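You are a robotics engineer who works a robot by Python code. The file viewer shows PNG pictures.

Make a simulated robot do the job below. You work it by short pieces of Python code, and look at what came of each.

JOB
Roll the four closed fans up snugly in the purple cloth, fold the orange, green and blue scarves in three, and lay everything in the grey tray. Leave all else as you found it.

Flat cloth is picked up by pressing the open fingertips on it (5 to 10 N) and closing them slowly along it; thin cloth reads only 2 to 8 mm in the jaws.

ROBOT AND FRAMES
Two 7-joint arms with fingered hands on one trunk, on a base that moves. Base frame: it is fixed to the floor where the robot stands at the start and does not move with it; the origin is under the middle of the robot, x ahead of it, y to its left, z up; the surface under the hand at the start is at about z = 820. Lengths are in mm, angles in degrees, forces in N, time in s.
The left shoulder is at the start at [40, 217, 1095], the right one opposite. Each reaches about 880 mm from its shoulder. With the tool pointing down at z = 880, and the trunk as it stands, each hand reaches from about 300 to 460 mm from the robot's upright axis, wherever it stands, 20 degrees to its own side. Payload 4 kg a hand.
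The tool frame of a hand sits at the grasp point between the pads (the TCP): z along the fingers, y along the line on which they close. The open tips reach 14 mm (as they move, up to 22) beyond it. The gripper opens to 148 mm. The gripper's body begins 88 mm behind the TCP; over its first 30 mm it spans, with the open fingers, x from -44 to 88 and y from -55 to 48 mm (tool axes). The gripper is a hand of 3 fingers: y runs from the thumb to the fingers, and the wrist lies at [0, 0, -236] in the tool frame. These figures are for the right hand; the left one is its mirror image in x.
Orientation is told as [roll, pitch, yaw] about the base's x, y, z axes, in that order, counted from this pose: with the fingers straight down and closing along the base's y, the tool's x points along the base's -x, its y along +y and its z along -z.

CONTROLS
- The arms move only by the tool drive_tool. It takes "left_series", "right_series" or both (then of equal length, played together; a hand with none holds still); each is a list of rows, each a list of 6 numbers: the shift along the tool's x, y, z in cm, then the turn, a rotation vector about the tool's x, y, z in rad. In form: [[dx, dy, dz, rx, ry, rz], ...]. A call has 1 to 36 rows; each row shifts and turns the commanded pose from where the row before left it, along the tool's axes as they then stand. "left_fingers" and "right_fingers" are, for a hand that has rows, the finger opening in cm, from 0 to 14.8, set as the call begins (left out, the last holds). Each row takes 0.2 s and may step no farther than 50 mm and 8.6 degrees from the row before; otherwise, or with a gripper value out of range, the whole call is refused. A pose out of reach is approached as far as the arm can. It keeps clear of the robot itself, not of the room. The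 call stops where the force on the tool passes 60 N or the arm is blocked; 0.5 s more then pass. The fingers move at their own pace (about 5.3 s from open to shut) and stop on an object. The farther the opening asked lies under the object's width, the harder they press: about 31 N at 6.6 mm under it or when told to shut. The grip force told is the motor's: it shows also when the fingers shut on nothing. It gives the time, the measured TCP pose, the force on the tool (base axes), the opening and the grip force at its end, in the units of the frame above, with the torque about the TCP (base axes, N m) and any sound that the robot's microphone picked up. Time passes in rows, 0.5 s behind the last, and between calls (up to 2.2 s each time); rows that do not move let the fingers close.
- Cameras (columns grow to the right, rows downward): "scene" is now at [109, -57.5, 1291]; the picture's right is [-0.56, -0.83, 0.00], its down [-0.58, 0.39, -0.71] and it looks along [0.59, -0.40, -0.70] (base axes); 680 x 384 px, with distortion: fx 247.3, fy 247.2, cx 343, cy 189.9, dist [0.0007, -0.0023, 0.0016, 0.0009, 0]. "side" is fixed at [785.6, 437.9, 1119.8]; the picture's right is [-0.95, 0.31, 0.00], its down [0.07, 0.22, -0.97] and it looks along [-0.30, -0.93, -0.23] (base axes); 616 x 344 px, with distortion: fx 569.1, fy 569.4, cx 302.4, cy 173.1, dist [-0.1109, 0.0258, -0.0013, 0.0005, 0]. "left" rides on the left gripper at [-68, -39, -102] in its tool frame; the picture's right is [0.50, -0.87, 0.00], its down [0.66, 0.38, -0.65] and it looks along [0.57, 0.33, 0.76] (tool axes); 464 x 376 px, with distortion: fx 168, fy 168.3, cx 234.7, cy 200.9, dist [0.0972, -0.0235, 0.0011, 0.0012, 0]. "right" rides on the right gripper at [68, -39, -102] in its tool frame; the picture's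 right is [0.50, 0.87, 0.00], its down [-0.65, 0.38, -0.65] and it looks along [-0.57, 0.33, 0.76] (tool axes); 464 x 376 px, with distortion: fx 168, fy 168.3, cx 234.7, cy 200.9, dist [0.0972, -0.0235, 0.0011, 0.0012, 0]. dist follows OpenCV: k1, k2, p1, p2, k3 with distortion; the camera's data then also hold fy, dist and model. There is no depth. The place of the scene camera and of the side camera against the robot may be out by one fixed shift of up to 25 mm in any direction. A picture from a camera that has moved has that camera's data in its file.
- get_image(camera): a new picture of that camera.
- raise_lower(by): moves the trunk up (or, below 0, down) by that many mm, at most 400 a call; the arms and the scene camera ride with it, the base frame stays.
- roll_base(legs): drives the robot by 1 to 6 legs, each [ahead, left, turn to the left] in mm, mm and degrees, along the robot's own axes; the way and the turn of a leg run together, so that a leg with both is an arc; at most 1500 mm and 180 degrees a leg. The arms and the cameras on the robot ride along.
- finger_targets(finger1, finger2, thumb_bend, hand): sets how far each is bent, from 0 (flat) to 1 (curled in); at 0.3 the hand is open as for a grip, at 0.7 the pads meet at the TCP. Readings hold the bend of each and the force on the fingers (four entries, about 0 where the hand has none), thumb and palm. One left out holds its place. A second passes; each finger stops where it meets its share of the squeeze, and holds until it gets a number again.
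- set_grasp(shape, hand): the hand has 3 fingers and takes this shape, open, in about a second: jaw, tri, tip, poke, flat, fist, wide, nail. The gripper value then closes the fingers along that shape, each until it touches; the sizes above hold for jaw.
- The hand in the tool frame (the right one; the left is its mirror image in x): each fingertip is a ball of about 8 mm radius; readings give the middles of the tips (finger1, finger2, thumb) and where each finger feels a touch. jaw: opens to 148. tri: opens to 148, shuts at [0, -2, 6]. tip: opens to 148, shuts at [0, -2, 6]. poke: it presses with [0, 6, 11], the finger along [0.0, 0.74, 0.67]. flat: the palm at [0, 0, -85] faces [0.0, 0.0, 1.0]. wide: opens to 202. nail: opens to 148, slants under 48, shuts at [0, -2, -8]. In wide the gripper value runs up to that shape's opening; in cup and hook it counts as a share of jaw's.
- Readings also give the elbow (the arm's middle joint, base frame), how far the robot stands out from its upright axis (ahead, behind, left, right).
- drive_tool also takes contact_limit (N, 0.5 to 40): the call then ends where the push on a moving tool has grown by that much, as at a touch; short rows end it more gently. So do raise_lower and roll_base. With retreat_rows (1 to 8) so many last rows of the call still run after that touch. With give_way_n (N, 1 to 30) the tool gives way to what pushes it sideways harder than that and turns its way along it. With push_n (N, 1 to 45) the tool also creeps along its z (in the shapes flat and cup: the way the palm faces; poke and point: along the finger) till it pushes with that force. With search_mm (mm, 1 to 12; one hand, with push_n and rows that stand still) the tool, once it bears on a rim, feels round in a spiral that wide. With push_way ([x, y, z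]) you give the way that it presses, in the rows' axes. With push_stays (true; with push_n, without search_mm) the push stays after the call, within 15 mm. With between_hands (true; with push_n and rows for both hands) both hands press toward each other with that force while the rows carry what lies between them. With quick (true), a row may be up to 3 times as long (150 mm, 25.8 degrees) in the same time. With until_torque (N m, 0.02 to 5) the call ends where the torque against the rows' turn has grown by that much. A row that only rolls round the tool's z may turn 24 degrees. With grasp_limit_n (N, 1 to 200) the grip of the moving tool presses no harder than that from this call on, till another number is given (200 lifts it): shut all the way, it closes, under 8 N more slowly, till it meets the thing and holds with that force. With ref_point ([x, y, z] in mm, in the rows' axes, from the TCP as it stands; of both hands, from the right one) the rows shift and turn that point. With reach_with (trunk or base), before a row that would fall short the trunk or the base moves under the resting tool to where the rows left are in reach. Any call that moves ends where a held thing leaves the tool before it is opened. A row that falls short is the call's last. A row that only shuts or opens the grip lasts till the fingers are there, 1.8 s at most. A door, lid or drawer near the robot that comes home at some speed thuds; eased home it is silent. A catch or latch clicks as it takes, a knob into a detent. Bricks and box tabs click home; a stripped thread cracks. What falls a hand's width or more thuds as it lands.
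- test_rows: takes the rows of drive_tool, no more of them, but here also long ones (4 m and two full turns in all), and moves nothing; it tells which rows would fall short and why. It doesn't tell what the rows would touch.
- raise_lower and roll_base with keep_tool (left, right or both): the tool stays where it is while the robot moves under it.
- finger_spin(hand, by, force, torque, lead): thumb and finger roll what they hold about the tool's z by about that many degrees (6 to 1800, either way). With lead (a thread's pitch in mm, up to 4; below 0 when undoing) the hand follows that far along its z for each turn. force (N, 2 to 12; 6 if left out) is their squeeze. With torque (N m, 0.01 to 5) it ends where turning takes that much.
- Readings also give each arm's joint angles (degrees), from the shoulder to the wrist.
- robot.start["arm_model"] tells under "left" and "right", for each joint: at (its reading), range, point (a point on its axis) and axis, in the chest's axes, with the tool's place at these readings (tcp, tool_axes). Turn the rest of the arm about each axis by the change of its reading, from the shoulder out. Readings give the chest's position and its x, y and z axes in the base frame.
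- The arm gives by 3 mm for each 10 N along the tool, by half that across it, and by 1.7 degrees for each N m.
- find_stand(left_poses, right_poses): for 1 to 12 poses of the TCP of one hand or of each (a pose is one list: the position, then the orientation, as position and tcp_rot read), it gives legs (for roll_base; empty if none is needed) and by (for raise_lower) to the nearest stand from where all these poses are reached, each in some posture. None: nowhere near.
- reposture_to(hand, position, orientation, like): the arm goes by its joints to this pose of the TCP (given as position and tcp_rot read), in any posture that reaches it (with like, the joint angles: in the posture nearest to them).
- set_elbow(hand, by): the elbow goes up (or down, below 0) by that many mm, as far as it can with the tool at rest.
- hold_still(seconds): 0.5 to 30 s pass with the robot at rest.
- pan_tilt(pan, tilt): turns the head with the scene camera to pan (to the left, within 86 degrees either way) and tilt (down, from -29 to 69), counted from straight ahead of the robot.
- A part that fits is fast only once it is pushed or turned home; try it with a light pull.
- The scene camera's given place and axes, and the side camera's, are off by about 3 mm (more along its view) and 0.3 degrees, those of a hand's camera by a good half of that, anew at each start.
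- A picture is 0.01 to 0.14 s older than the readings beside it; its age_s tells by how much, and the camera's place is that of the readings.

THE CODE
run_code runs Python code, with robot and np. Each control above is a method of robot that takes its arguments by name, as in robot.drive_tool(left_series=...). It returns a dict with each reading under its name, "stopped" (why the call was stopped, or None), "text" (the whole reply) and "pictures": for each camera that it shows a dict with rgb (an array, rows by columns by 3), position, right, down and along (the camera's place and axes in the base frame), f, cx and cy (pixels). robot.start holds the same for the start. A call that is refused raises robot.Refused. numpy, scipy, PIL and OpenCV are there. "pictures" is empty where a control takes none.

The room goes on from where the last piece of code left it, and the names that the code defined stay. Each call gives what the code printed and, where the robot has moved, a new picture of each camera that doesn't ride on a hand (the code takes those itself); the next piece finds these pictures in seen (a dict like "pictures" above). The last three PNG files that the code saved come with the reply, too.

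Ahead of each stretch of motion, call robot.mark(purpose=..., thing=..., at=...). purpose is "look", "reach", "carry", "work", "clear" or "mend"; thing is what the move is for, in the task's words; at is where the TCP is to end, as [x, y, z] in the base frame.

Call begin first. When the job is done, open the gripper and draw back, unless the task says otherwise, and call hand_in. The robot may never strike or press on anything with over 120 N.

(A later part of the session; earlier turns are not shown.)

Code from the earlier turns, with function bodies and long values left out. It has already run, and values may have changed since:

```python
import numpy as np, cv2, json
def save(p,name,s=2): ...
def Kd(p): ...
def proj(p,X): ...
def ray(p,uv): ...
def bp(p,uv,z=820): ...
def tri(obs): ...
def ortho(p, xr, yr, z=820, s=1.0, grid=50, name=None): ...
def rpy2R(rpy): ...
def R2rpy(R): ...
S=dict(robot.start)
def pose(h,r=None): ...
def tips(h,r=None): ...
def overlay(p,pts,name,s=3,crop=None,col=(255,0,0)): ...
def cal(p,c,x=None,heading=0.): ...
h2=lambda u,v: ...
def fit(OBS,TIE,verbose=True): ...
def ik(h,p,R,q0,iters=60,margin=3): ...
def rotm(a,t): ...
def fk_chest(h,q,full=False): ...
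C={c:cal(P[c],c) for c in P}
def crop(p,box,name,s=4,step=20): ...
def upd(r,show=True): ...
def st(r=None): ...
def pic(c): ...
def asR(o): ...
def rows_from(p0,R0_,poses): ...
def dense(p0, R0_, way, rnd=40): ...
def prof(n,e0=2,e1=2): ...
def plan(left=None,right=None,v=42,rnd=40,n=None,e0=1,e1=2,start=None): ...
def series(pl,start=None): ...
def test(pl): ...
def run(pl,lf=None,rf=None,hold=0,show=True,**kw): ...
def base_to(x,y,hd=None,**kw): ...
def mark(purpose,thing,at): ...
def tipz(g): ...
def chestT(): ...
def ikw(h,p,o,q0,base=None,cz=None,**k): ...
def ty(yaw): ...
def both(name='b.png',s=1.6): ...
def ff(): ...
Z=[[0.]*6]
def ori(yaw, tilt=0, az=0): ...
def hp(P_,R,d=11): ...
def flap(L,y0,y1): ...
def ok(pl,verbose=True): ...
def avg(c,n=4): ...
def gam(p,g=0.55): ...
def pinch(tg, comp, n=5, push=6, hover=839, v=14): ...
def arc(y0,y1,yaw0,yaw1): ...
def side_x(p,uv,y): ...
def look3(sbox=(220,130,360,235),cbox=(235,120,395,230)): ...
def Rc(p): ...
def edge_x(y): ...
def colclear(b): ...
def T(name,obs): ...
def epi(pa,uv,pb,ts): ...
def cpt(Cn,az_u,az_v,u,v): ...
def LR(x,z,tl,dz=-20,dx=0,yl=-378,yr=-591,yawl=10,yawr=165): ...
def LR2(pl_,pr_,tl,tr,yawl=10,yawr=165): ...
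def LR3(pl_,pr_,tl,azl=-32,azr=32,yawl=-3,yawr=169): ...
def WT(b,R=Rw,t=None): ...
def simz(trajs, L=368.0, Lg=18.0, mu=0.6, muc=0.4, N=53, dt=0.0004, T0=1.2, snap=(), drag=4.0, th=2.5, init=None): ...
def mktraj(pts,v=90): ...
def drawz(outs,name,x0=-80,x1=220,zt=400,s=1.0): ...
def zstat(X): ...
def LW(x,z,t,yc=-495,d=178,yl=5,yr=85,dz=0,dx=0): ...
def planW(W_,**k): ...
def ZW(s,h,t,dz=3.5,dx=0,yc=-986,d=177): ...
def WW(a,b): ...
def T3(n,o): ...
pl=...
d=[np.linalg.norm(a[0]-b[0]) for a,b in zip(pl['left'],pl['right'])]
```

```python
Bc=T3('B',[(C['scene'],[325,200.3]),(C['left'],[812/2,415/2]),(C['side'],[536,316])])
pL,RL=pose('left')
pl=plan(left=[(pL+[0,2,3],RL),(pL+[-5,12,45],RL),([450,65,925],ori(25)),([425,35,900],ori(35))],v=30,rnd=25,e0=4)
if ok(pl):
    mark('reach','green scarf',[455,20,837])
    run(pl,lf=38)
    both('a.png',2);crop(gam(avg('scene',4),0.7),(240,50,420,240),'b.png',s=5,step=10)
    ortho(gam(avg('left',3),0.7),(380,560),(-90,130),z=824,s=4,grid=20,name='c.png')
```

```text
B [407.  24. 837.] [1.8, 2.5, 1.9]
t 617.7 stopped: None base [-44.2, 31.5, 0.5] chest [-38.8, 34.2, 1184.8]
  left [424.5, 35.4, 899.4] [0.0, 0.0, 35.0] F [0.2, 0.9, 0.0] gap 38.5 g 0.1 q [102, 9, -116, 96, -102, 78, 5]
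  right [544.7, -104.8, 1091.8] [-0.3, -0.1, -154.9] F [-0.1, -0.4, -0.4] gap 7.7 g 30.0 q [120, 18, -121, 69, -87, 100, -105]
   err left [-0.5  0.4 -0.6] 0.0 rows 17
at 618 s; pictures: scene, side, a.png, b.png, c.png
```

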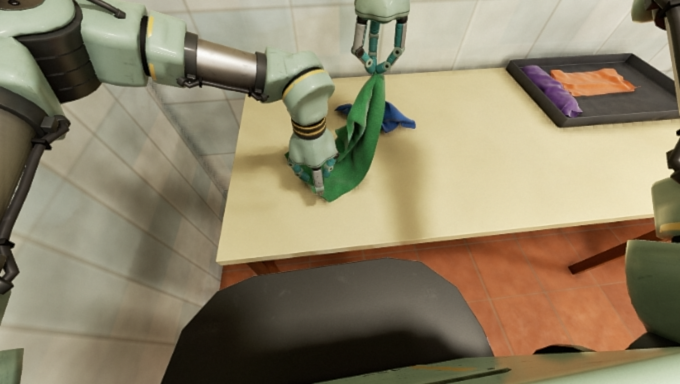

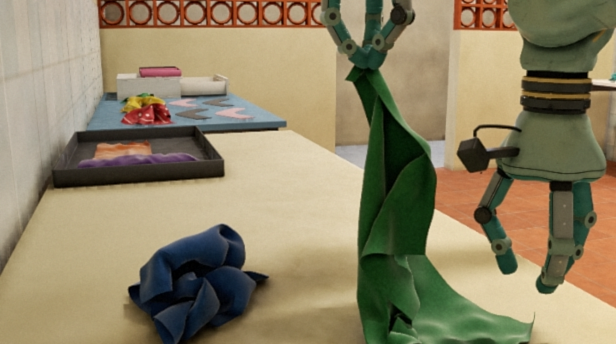

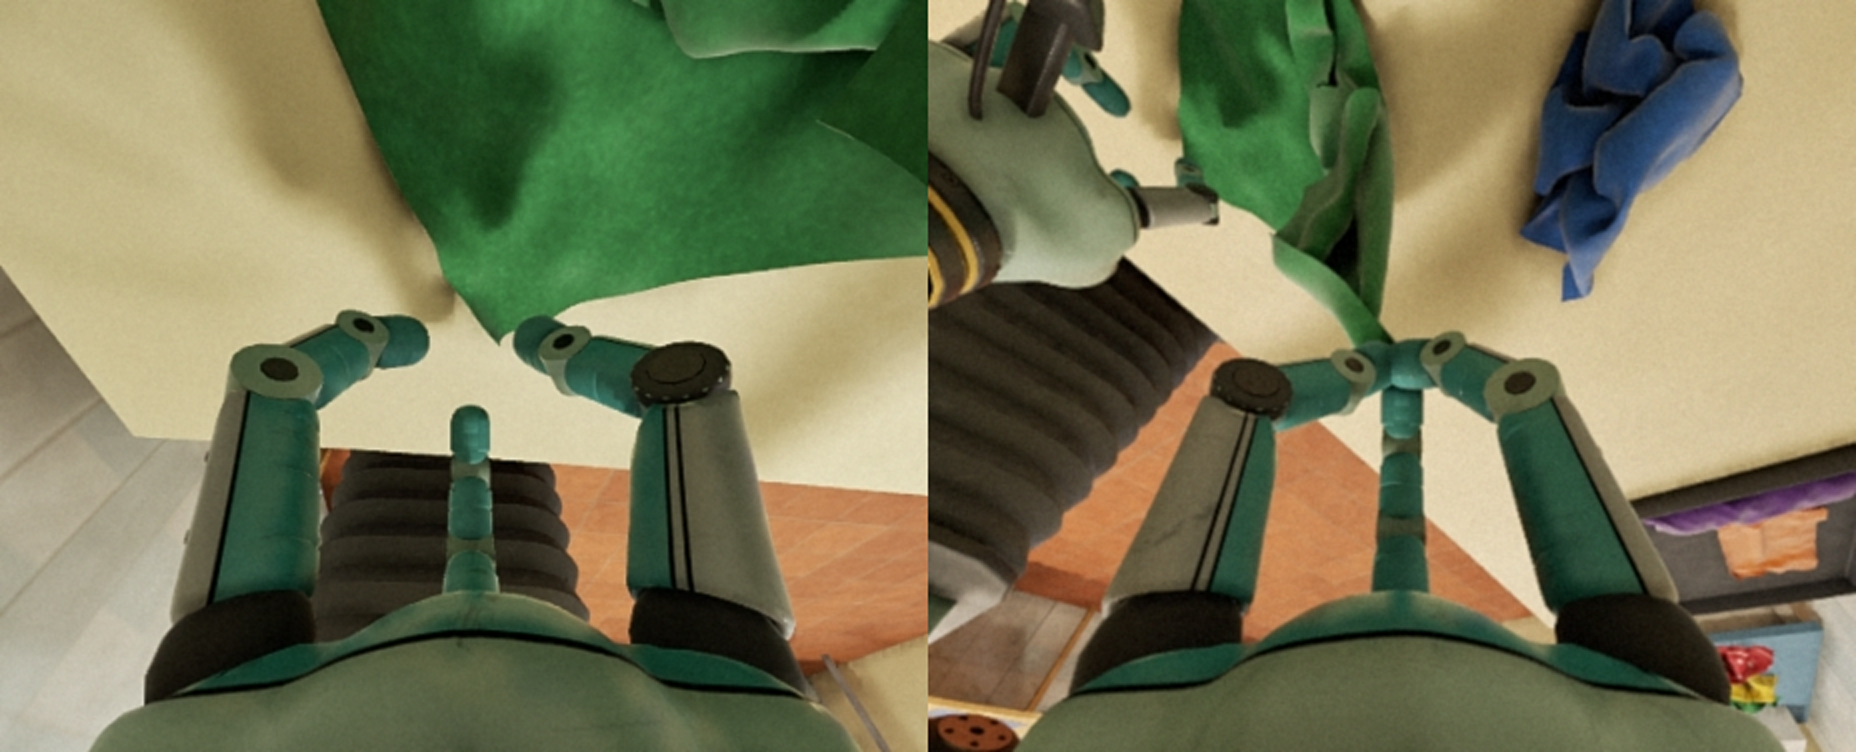

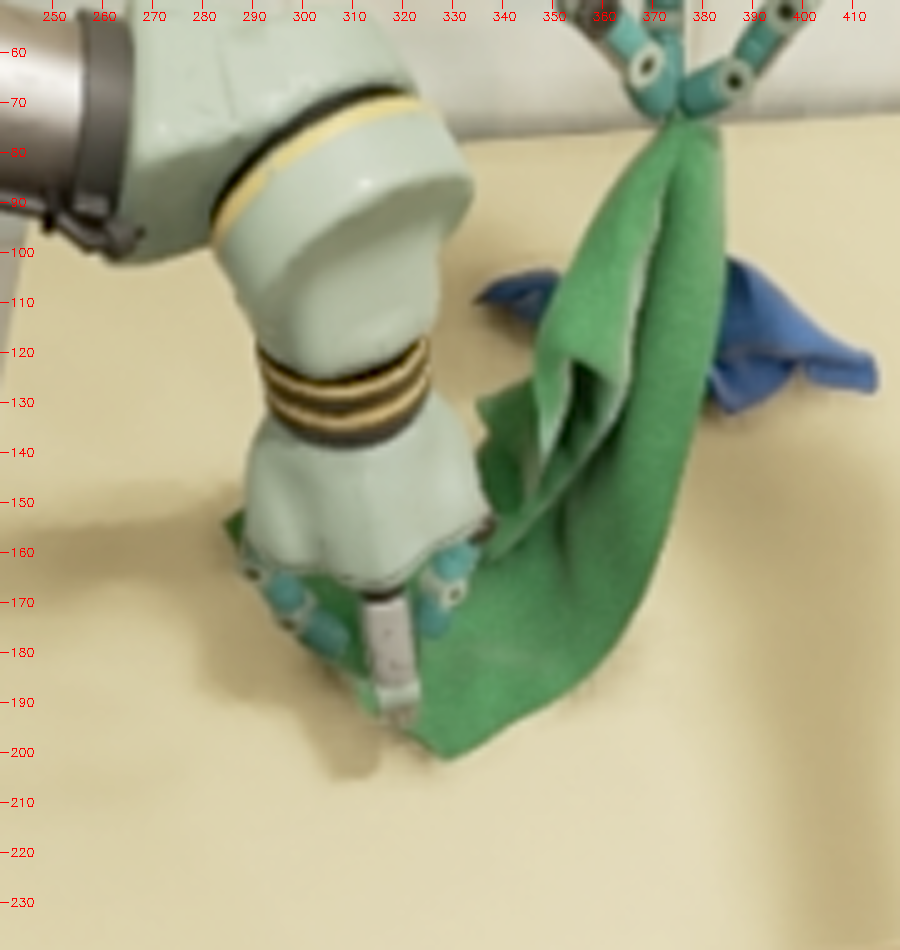

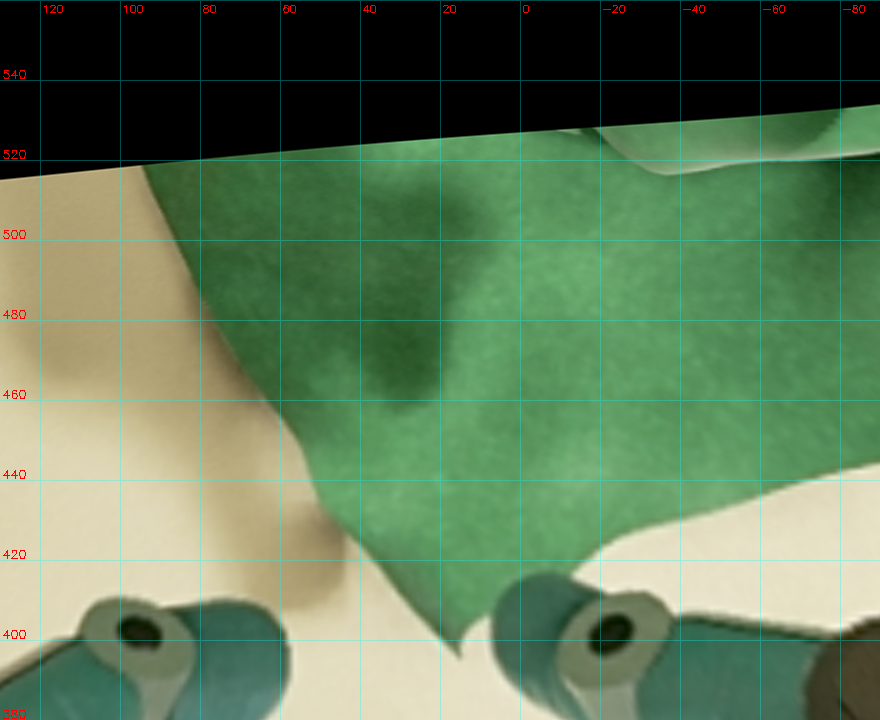

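```python
cl=np.array([432,14.]);Rl=ori(30)
mark('reach','green scarf',[*cl,837])
run(plan(left=[([*cl,865],Rl),([*cl,840],Rl)],v=28,rnd=10),show=False)
upd(robot.drive_tool(left_series=Z*3,push_n=6),show=False);print(S['left_position'],S['left_ft_force'],S['left_finger_gap'])
upd(robot.drive_tool(left_series=Z*8,left_fingers=0,push_n=6,grasp_limit_n=30))
pl=plan(left=[([435,25,880],Rl),([520,120,1060],ori(0,5,0)),([560,140,1130],ori(-12,15,0))],right=[([548,-120,1100],ori(190)),([555,-170,1120],ori(145,8,0)),([560,-180,1130],ori(122,15,0))],v=40)
d=[np.linalg.norm(a[0]-b[0]) for a,b in zip(pl['left'],pl['right'])];print(np.round(d))
if ok(pl) and S['left_gripper_force']>20:
    mark('work','green scarf',[560,140,1130])
    run(pl,hold=2)
    both('a.png',2);crop(gam(avg('scene',4),0.7),(210,20,460,200),'b.png',s=5,step=10);crop(gam(avg('side',4),0.5),(270,0,616,344),'c.png',s=3,step=20)
```

```text
[432.7, 13.8, 835.6] [-0.8, 0.8, 5.9] 38.3
t 624.1 stopped: None base [-44.2, 31.5, 0.5] chest [-39.3, 34.0, 1184.8]
  left [432.6, 13.6, 835.6] [-0.1, -0.4, 29.8] F [0.3, -0.3, 5.7] gap 0.7 g 29.4 q [95, 4, -118, 89, -105, 73, 1]
  right [544.5, -105.0, 1091.8] [-0.3, -0.1, -154.9] F [0.2, -0.3, -0.3] gap 7.7 g 29.9 q [120, 18, -121, 69, -87, 100, -105]
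[294. 282. 273. 269. 268. 270. 276. 285. 295. 303. 310. 316. 320.]
t 627.4 stopped: None base [-44.2, 31.5, 0.5] chest [-39.1, 34.3, 1184.2]
  left [560.4, 140.8, 1126.7] [3.0, -14.6, -12.0] F [-0.2, 0.3, -0.5] gap 0.7 g 30.3 q [123, 18, -116, 78, -95, 89, -75]
  right [560.3, -180.3, 1130.2] [-12.7, 8.2, 121.2] F [0.2, 0.9, -0.3] gap 7.6 g 30.0 q [127, 31, -122, 82, -94, 88, -14]
   err left [ 0.4  0.8 -3.3] 0.4 rows 15
   err right [ 0.3 -0.3  0.2] 0.3 rows 15
at 629 s; pictures: scene, side, a.png, b.png, c.png
```

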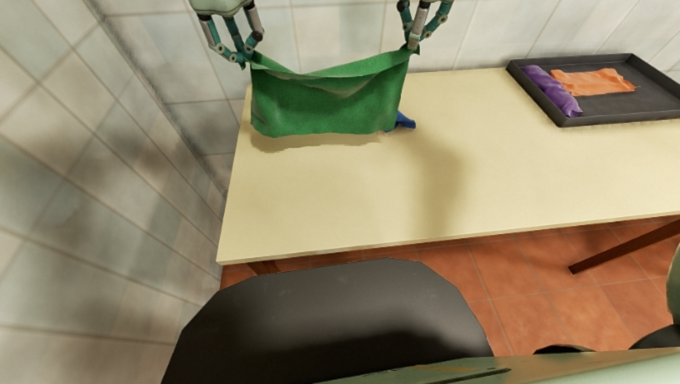

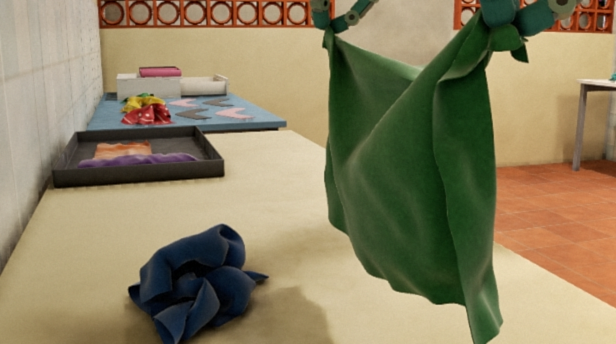

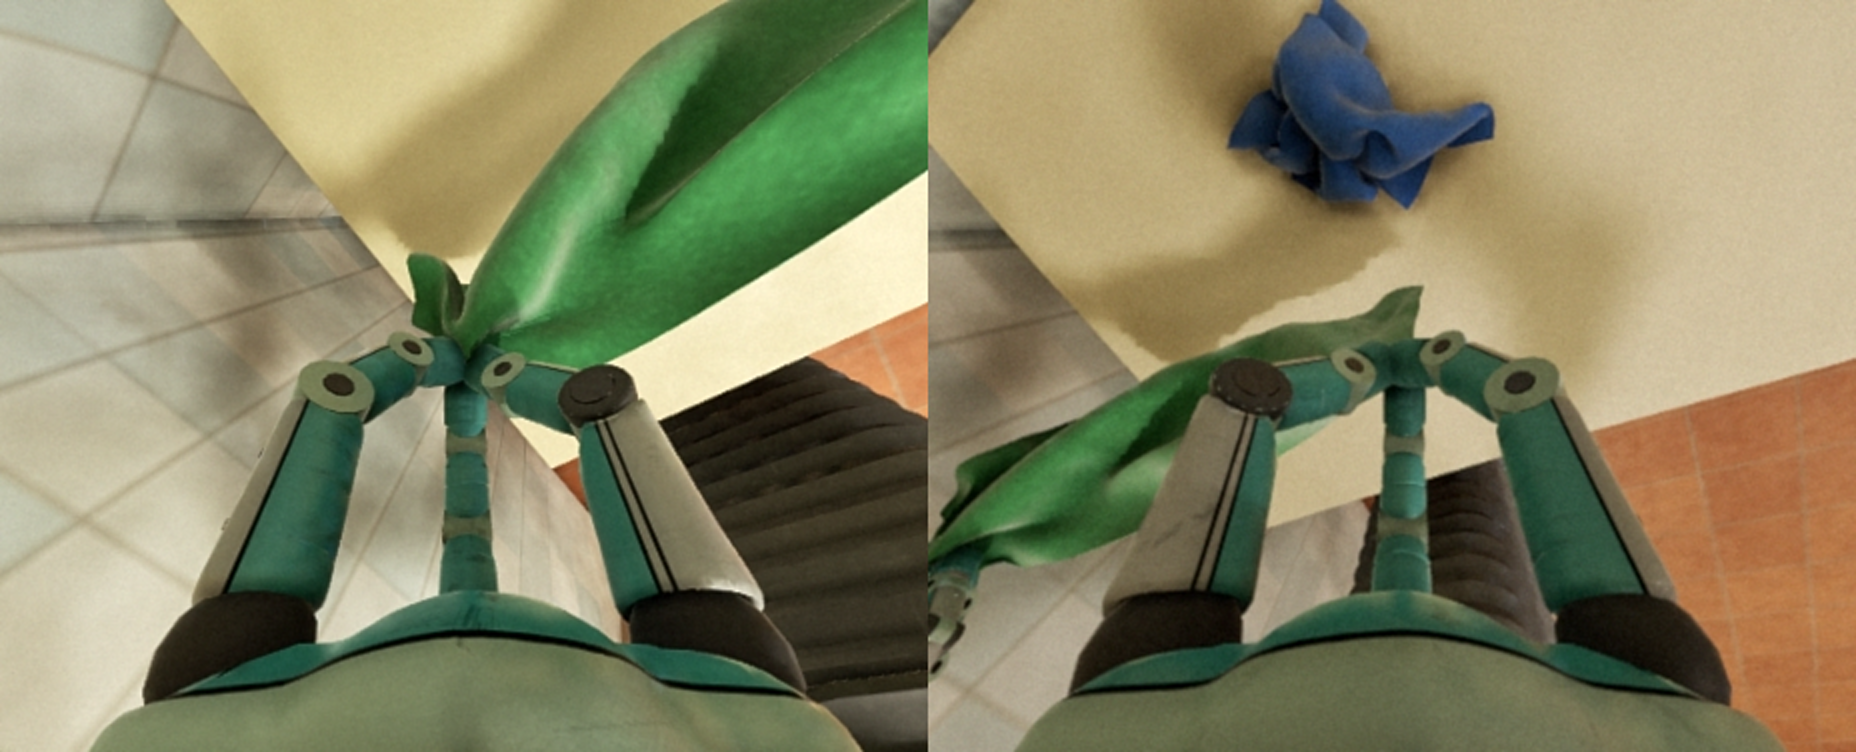

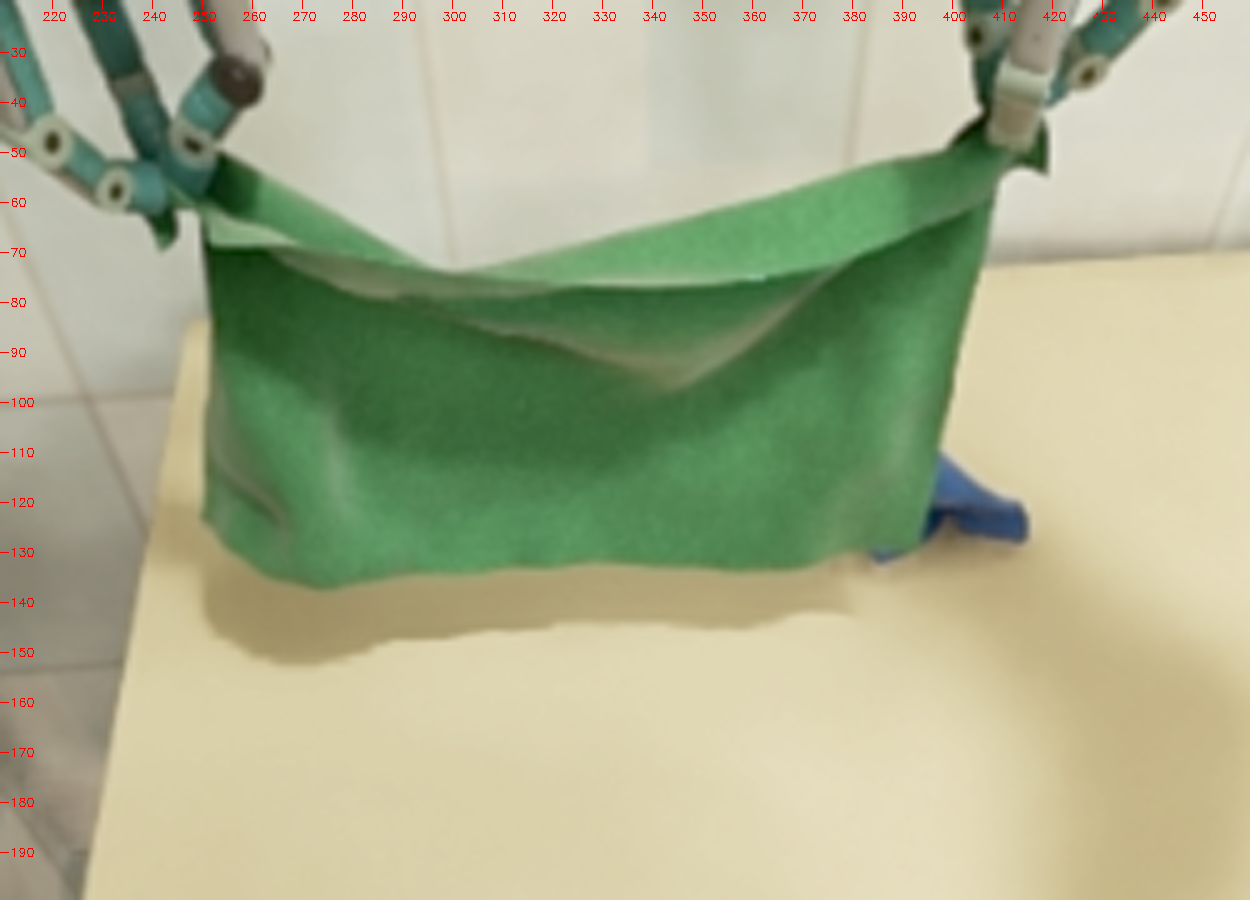

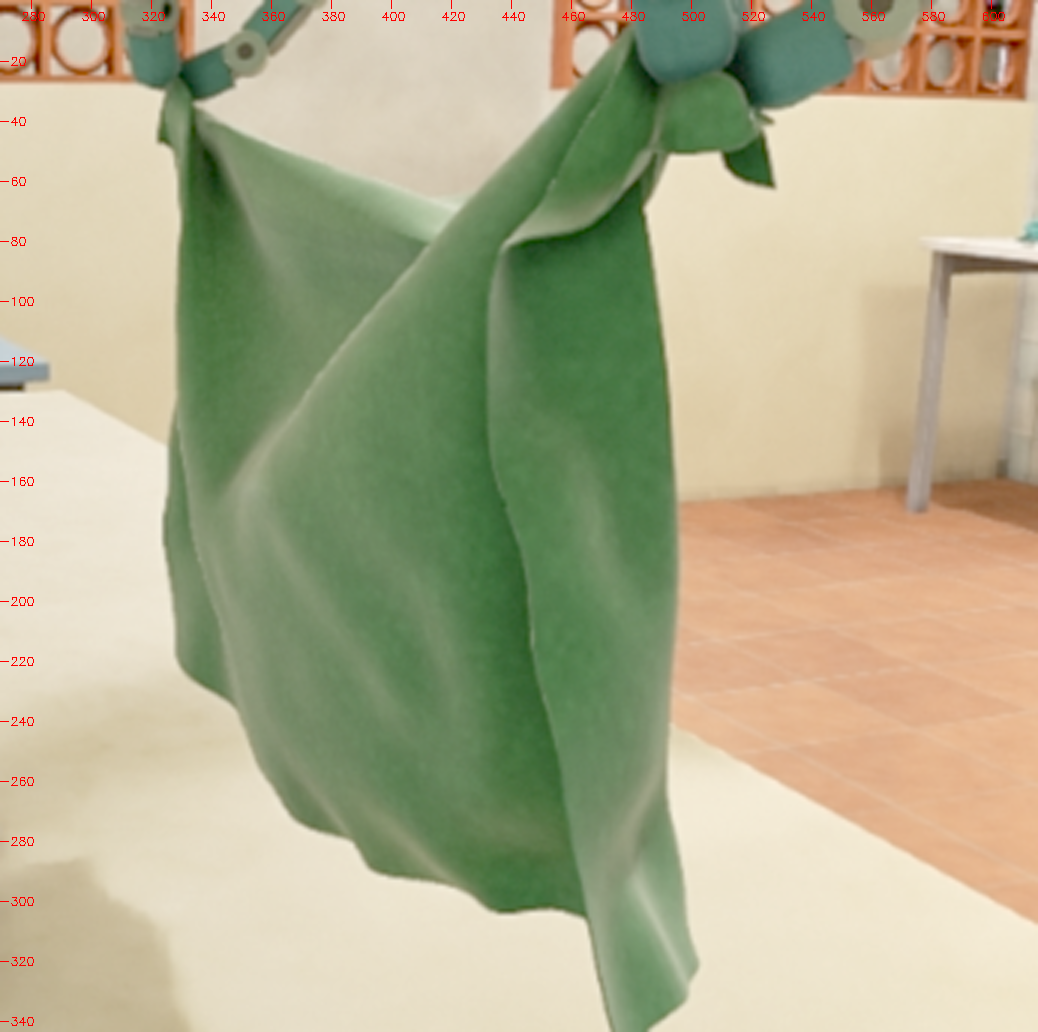

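```python
Qc=T3('Q',[(C['right'],[(1421-928)/2,287/2]),(C['side'],[329,220])])
T3('F',[(C['scene'],[250.3,123]),(C['left'],[409/2,255/2])])
mark('carry','green scarf',[560,-400,1130])
base_to(-35,-185,0)
def GW(x,z,t,yl,yr): return LR2([x,yl,z],[x,yr,z],t,t,-12,120)
W_=[GW(565,1075,14,95,-250),GW(550,1050,13,95,-250),GW(365,880,3,95,-250),GW(345,836,0,95,-250)]
pl=planW(W_,v=30,rnd=20,e1=2)
print(ok(pl))
```

```text
Q [ 558. -174.  894.] [0.7, 0.7]
F [636. 201. 906.] [0.8, 0.8]
t 631.4 stopped: None base [-36.7, -180.0, 0.2] chest [-30.1, -182.1, 1184.2]
  left [569.8, -78.0, 1126.7] [3.1, -14.6, -12.3] F [0.4, 0.8, -0.4] gap 0.7 g 29.9 q [123, 18, -116, 78, -95, 89, -75]
  right [567.8, -399.2, 1130.0] [-12.8, 7.9, 121.0] F [0.3, 0.8, -0.1] gap 7.6 g 30.0 q [127, 31, -122, 82, -94, 88, -14]
True
at 632 s; pictures: scene, side
```

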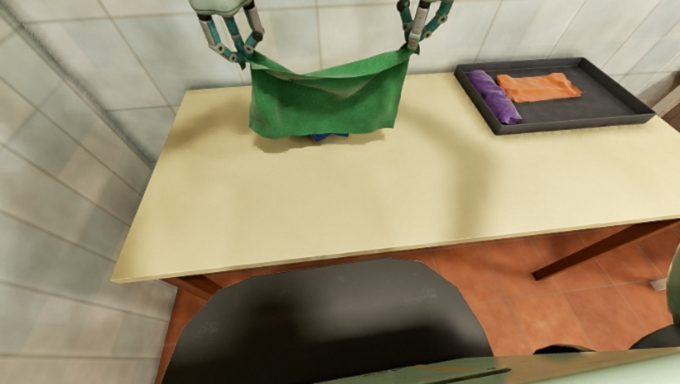

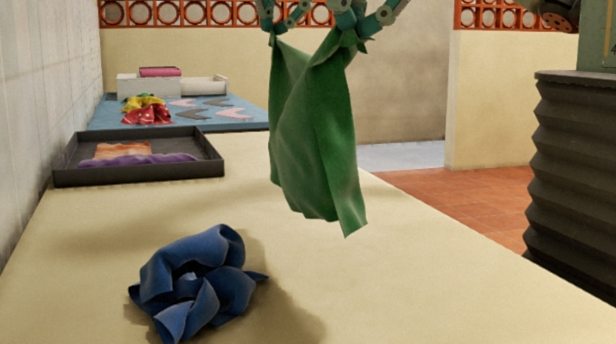

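```python
W_=[GW(562,1075,14,82,-250),GW(548,1050,13,82,-250),GW(370,880,3,82,-250),GW(352,838,0,82,-250)]
pl=planW(W_,v=30,rnd=20,e1=2)
if ok(pl):
    mark('work','green scarf',W_[-1][0][0])
    run(pl)
    both('a.png',2);ortho(gam(avg('scene',4),0.7),(290,700),(-350,200),z=823,s=2.5,name='b.png')
```

```text
t 638.2 stopped: None base [-36.7, -179.8, 0.2] chest [-31.0, -178.5, 1184.1]
  left [352.4, 82.8, 850.4] [-0.2, 0.0, -12.0] F [0.0, 0.4, 0.3] gap 0.7 g 29.7 q [102, 52, -127, 125, -121, 74, -50]
  right [352.1, -249.1, 851.2] [0.2, 0.2, 120.1] F [0.5, 0.3, 0.1] gap 7.6 g 29.8 q [101, 18, -123, 119, -115, 70, 50]
   err left [ 0.4  0.8 -0.6] 0.2 rows 18
   err right [0.1 0.9 0.2] 0.3 rows 18
at 638 s; pictures: scene, side, a.png, b.png
```

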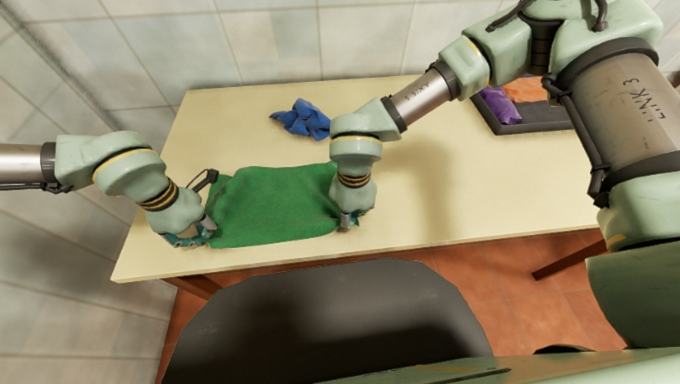

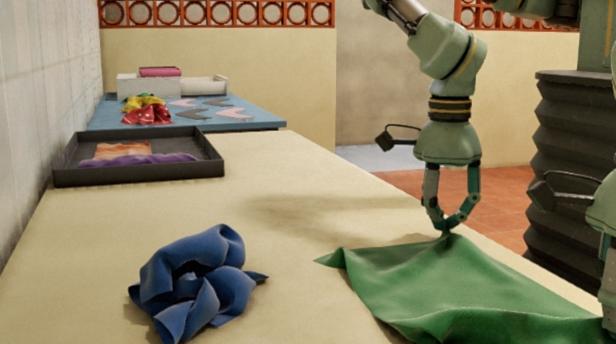

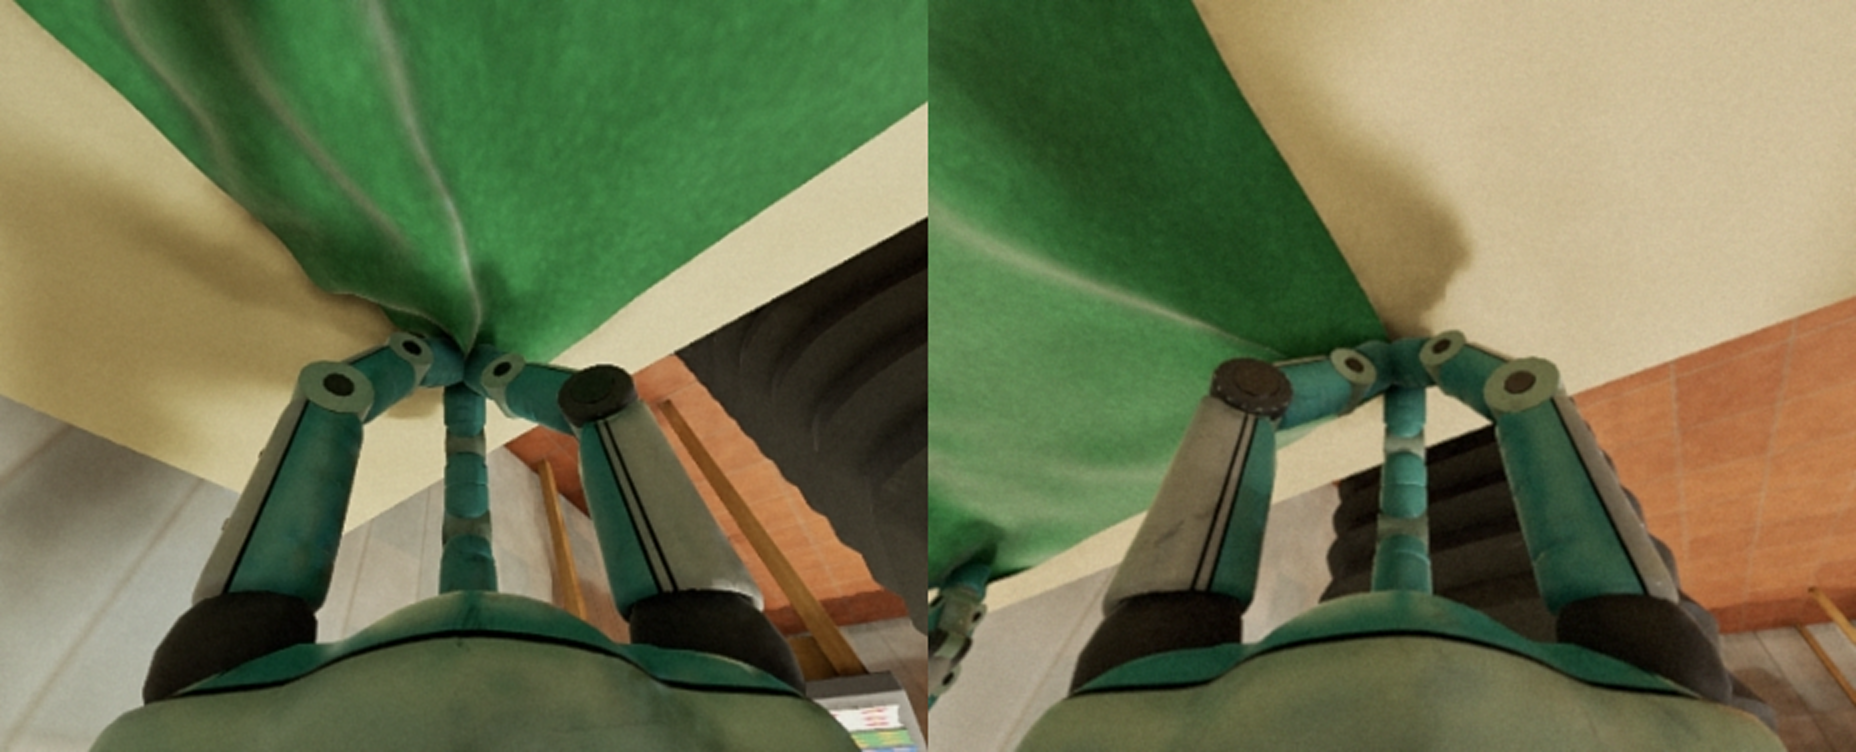

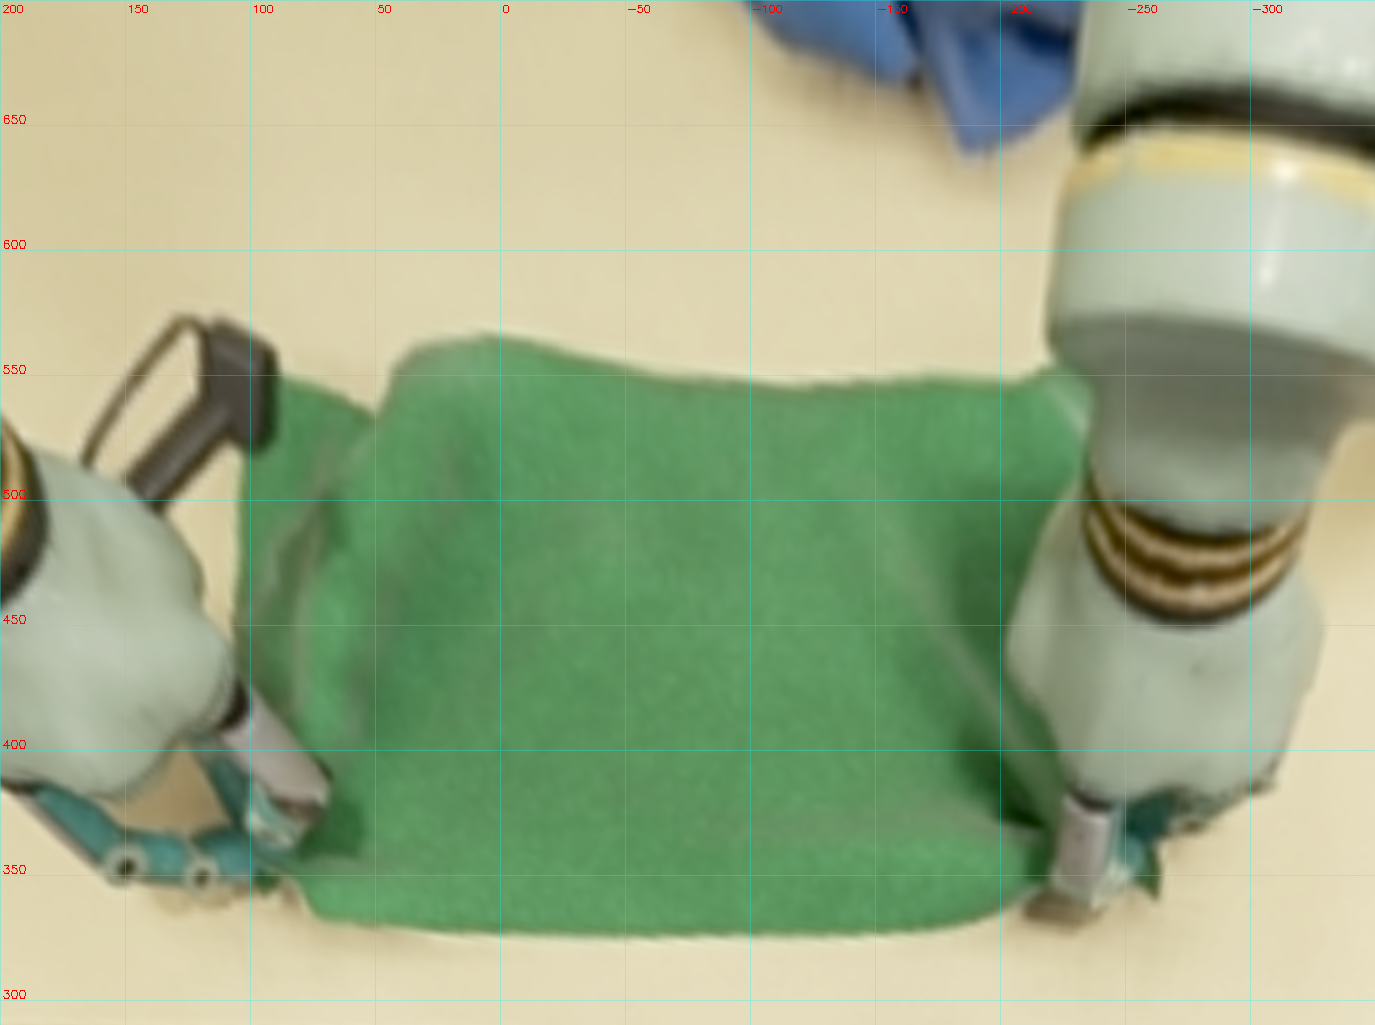

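```python
print(bp(avg('side',4),[314,261],826))
pL,RL=pose('left')
pl=plan(left=[(pL+[0,0,2],RL),(pL+[5,-3,35],RL),([500,-90,925],ori(-45)),([540,-222,900],ori(-72))],v=40,rnd=40,e0=4)
t2=ok(plan(left=[([500,-90,925],ori(-45)),([540,-222,900],ori(-72)),([548,-245,836],ori(-75))],v=44))
if ok(pl) and t2:
    mark('reach','green scarf',[545,-240,837])
    run(pl,lf=32)
    both('a.png',2)
    ortho(gam(avg('left',4),0.7),(470,610),(-320,-170),z=824,s=6,grid=20,name='c.png');crop(gam(avg('side',4),0.5),(290,200,420,300),'b.png',s=8,step=10)
```

```text
[ 561.07218005 -216.16306459  826.        ]
t 641.4 stopped: None base [-36.7, -179.8, 0.2] chest [-30.1, -180.3, 1184.1]
  left [539.5, -224.3, 899.6] [-0.1, 0.4, -71.9] F [-0.3, 0.5, 0.0] gap 32.0 g 0.0 q [97, -4, -116, 58, -94, 86, -130]
  right [352.2, -250.5, 851.2] [0.1, 0.2, 120.1] F [0.4, 0.2, -0.1] gap 7.6 g 30.3 q [101, 18, -123, 119, -115, 70, 50]
   err left [-0.5 -2.3 -0.4] 0.4 rows 13
at 641 s; pictures: scene, side, a.png, c.png, b.png
```

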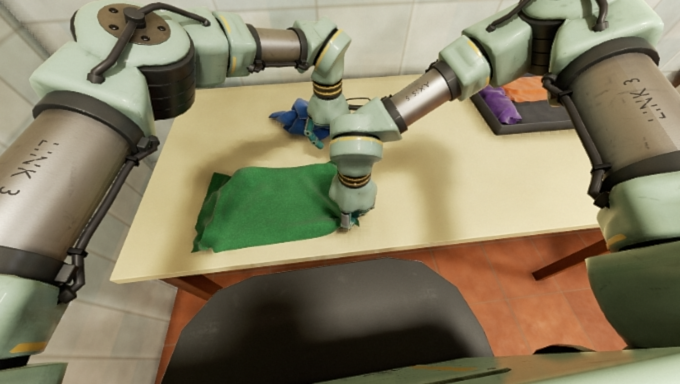

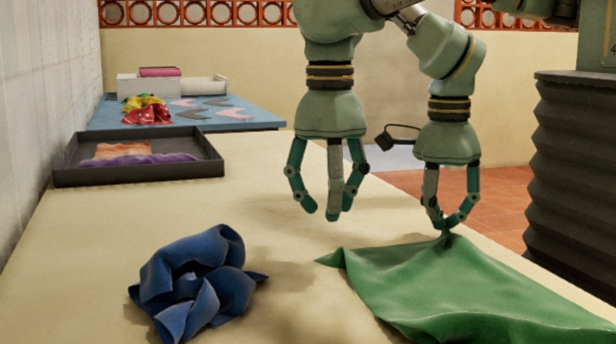

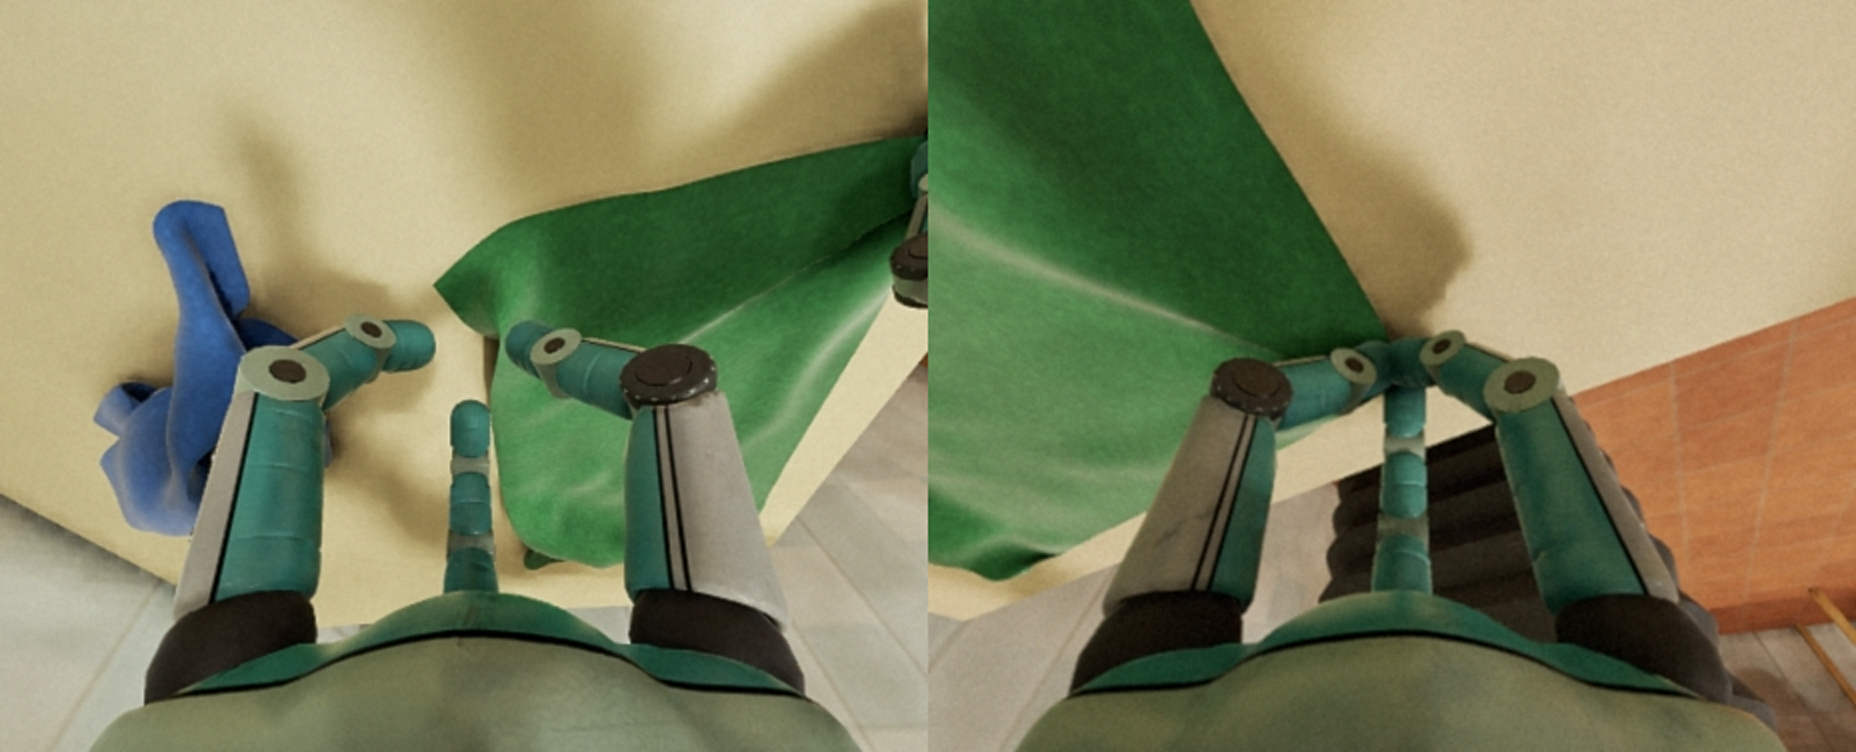

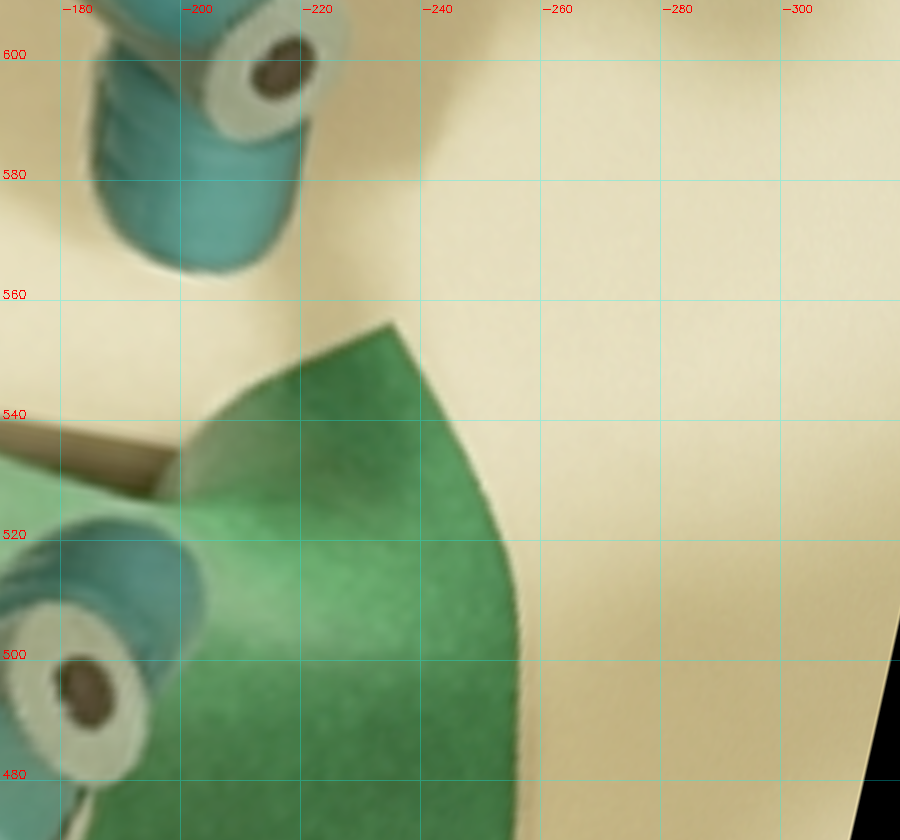

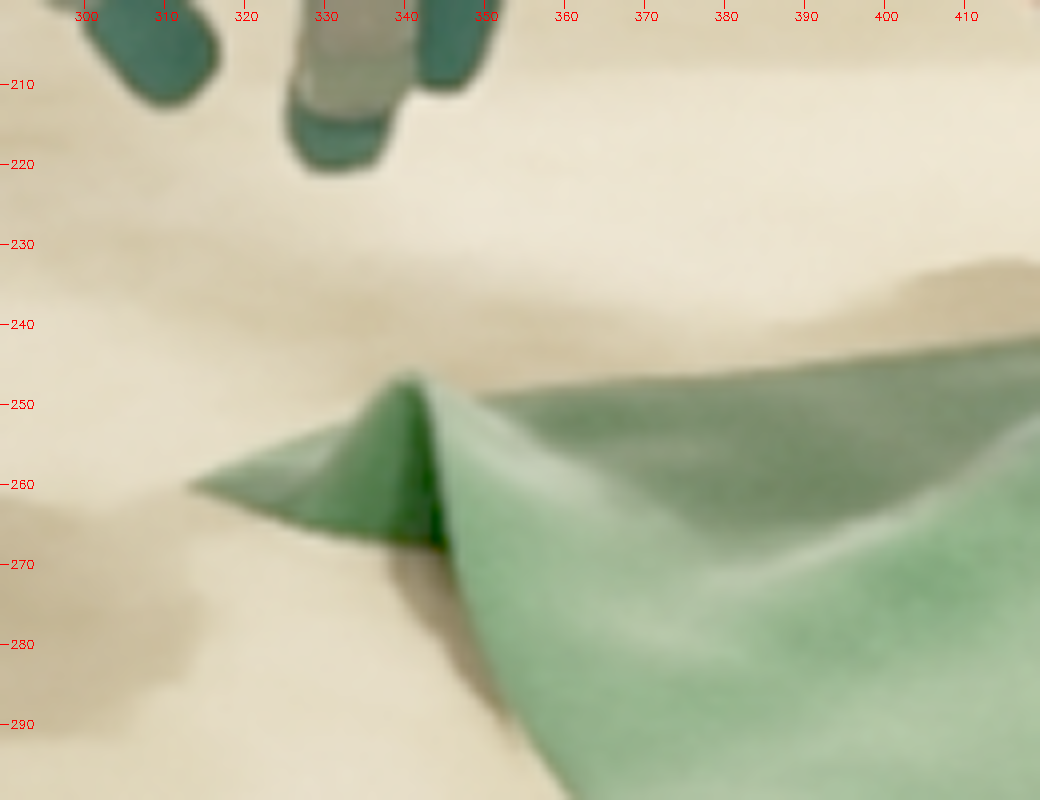

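```python
cl=np.array([524,-246.5]);Rl=ori(-103)
pl=plan(left=[([*cl,866],Rl),([*cl,840],Rl)],v=36,rnd=10,e1=2)
if ok(pl):
    run(pl,show=False);print(tips('left').round(1))
    upd(robot.drive_tool(left_series=Z*3,push_n=6),show=False);print(S['left_position'],S['left_ft_force'],S['left_finger_gap'])
    upd(robot.drive_tool(left_series=Z*7,left_fingers=0,push_n=6,grasp_limit_n=30))
    both('a.png',2)
```

```text
[[ 530.7 -269.5  834.8]
 [ 540.1 -227.4  833.6]
 [ 500.8 -239.7  834.3]]
[524.7, -244.6, 835.8] [-0.5, 0.8, 4.9] 32.0
t 648.6 stopped: None base [-36.7, -179.8, 0.2] chest [-31.0, -180.4, 1184.1]
  left [524.8, -245.0, 835.0] [0.4, -0.5, -102.9] F [-0.2, -0.3, 6.7] gap 4.0 g 29.9 q [90, -7, -118, 56, -96, 79, -155]
  right [351.9, -250.3, 851.2] [0.1, 0.2, 120.1] F [0.5, 0.5, -0.3] gap 7.6 g 30.4 q [101, 18, -123, 119, -115, 70, 50]
at 649 s; pictures: scene, side, a.png
```

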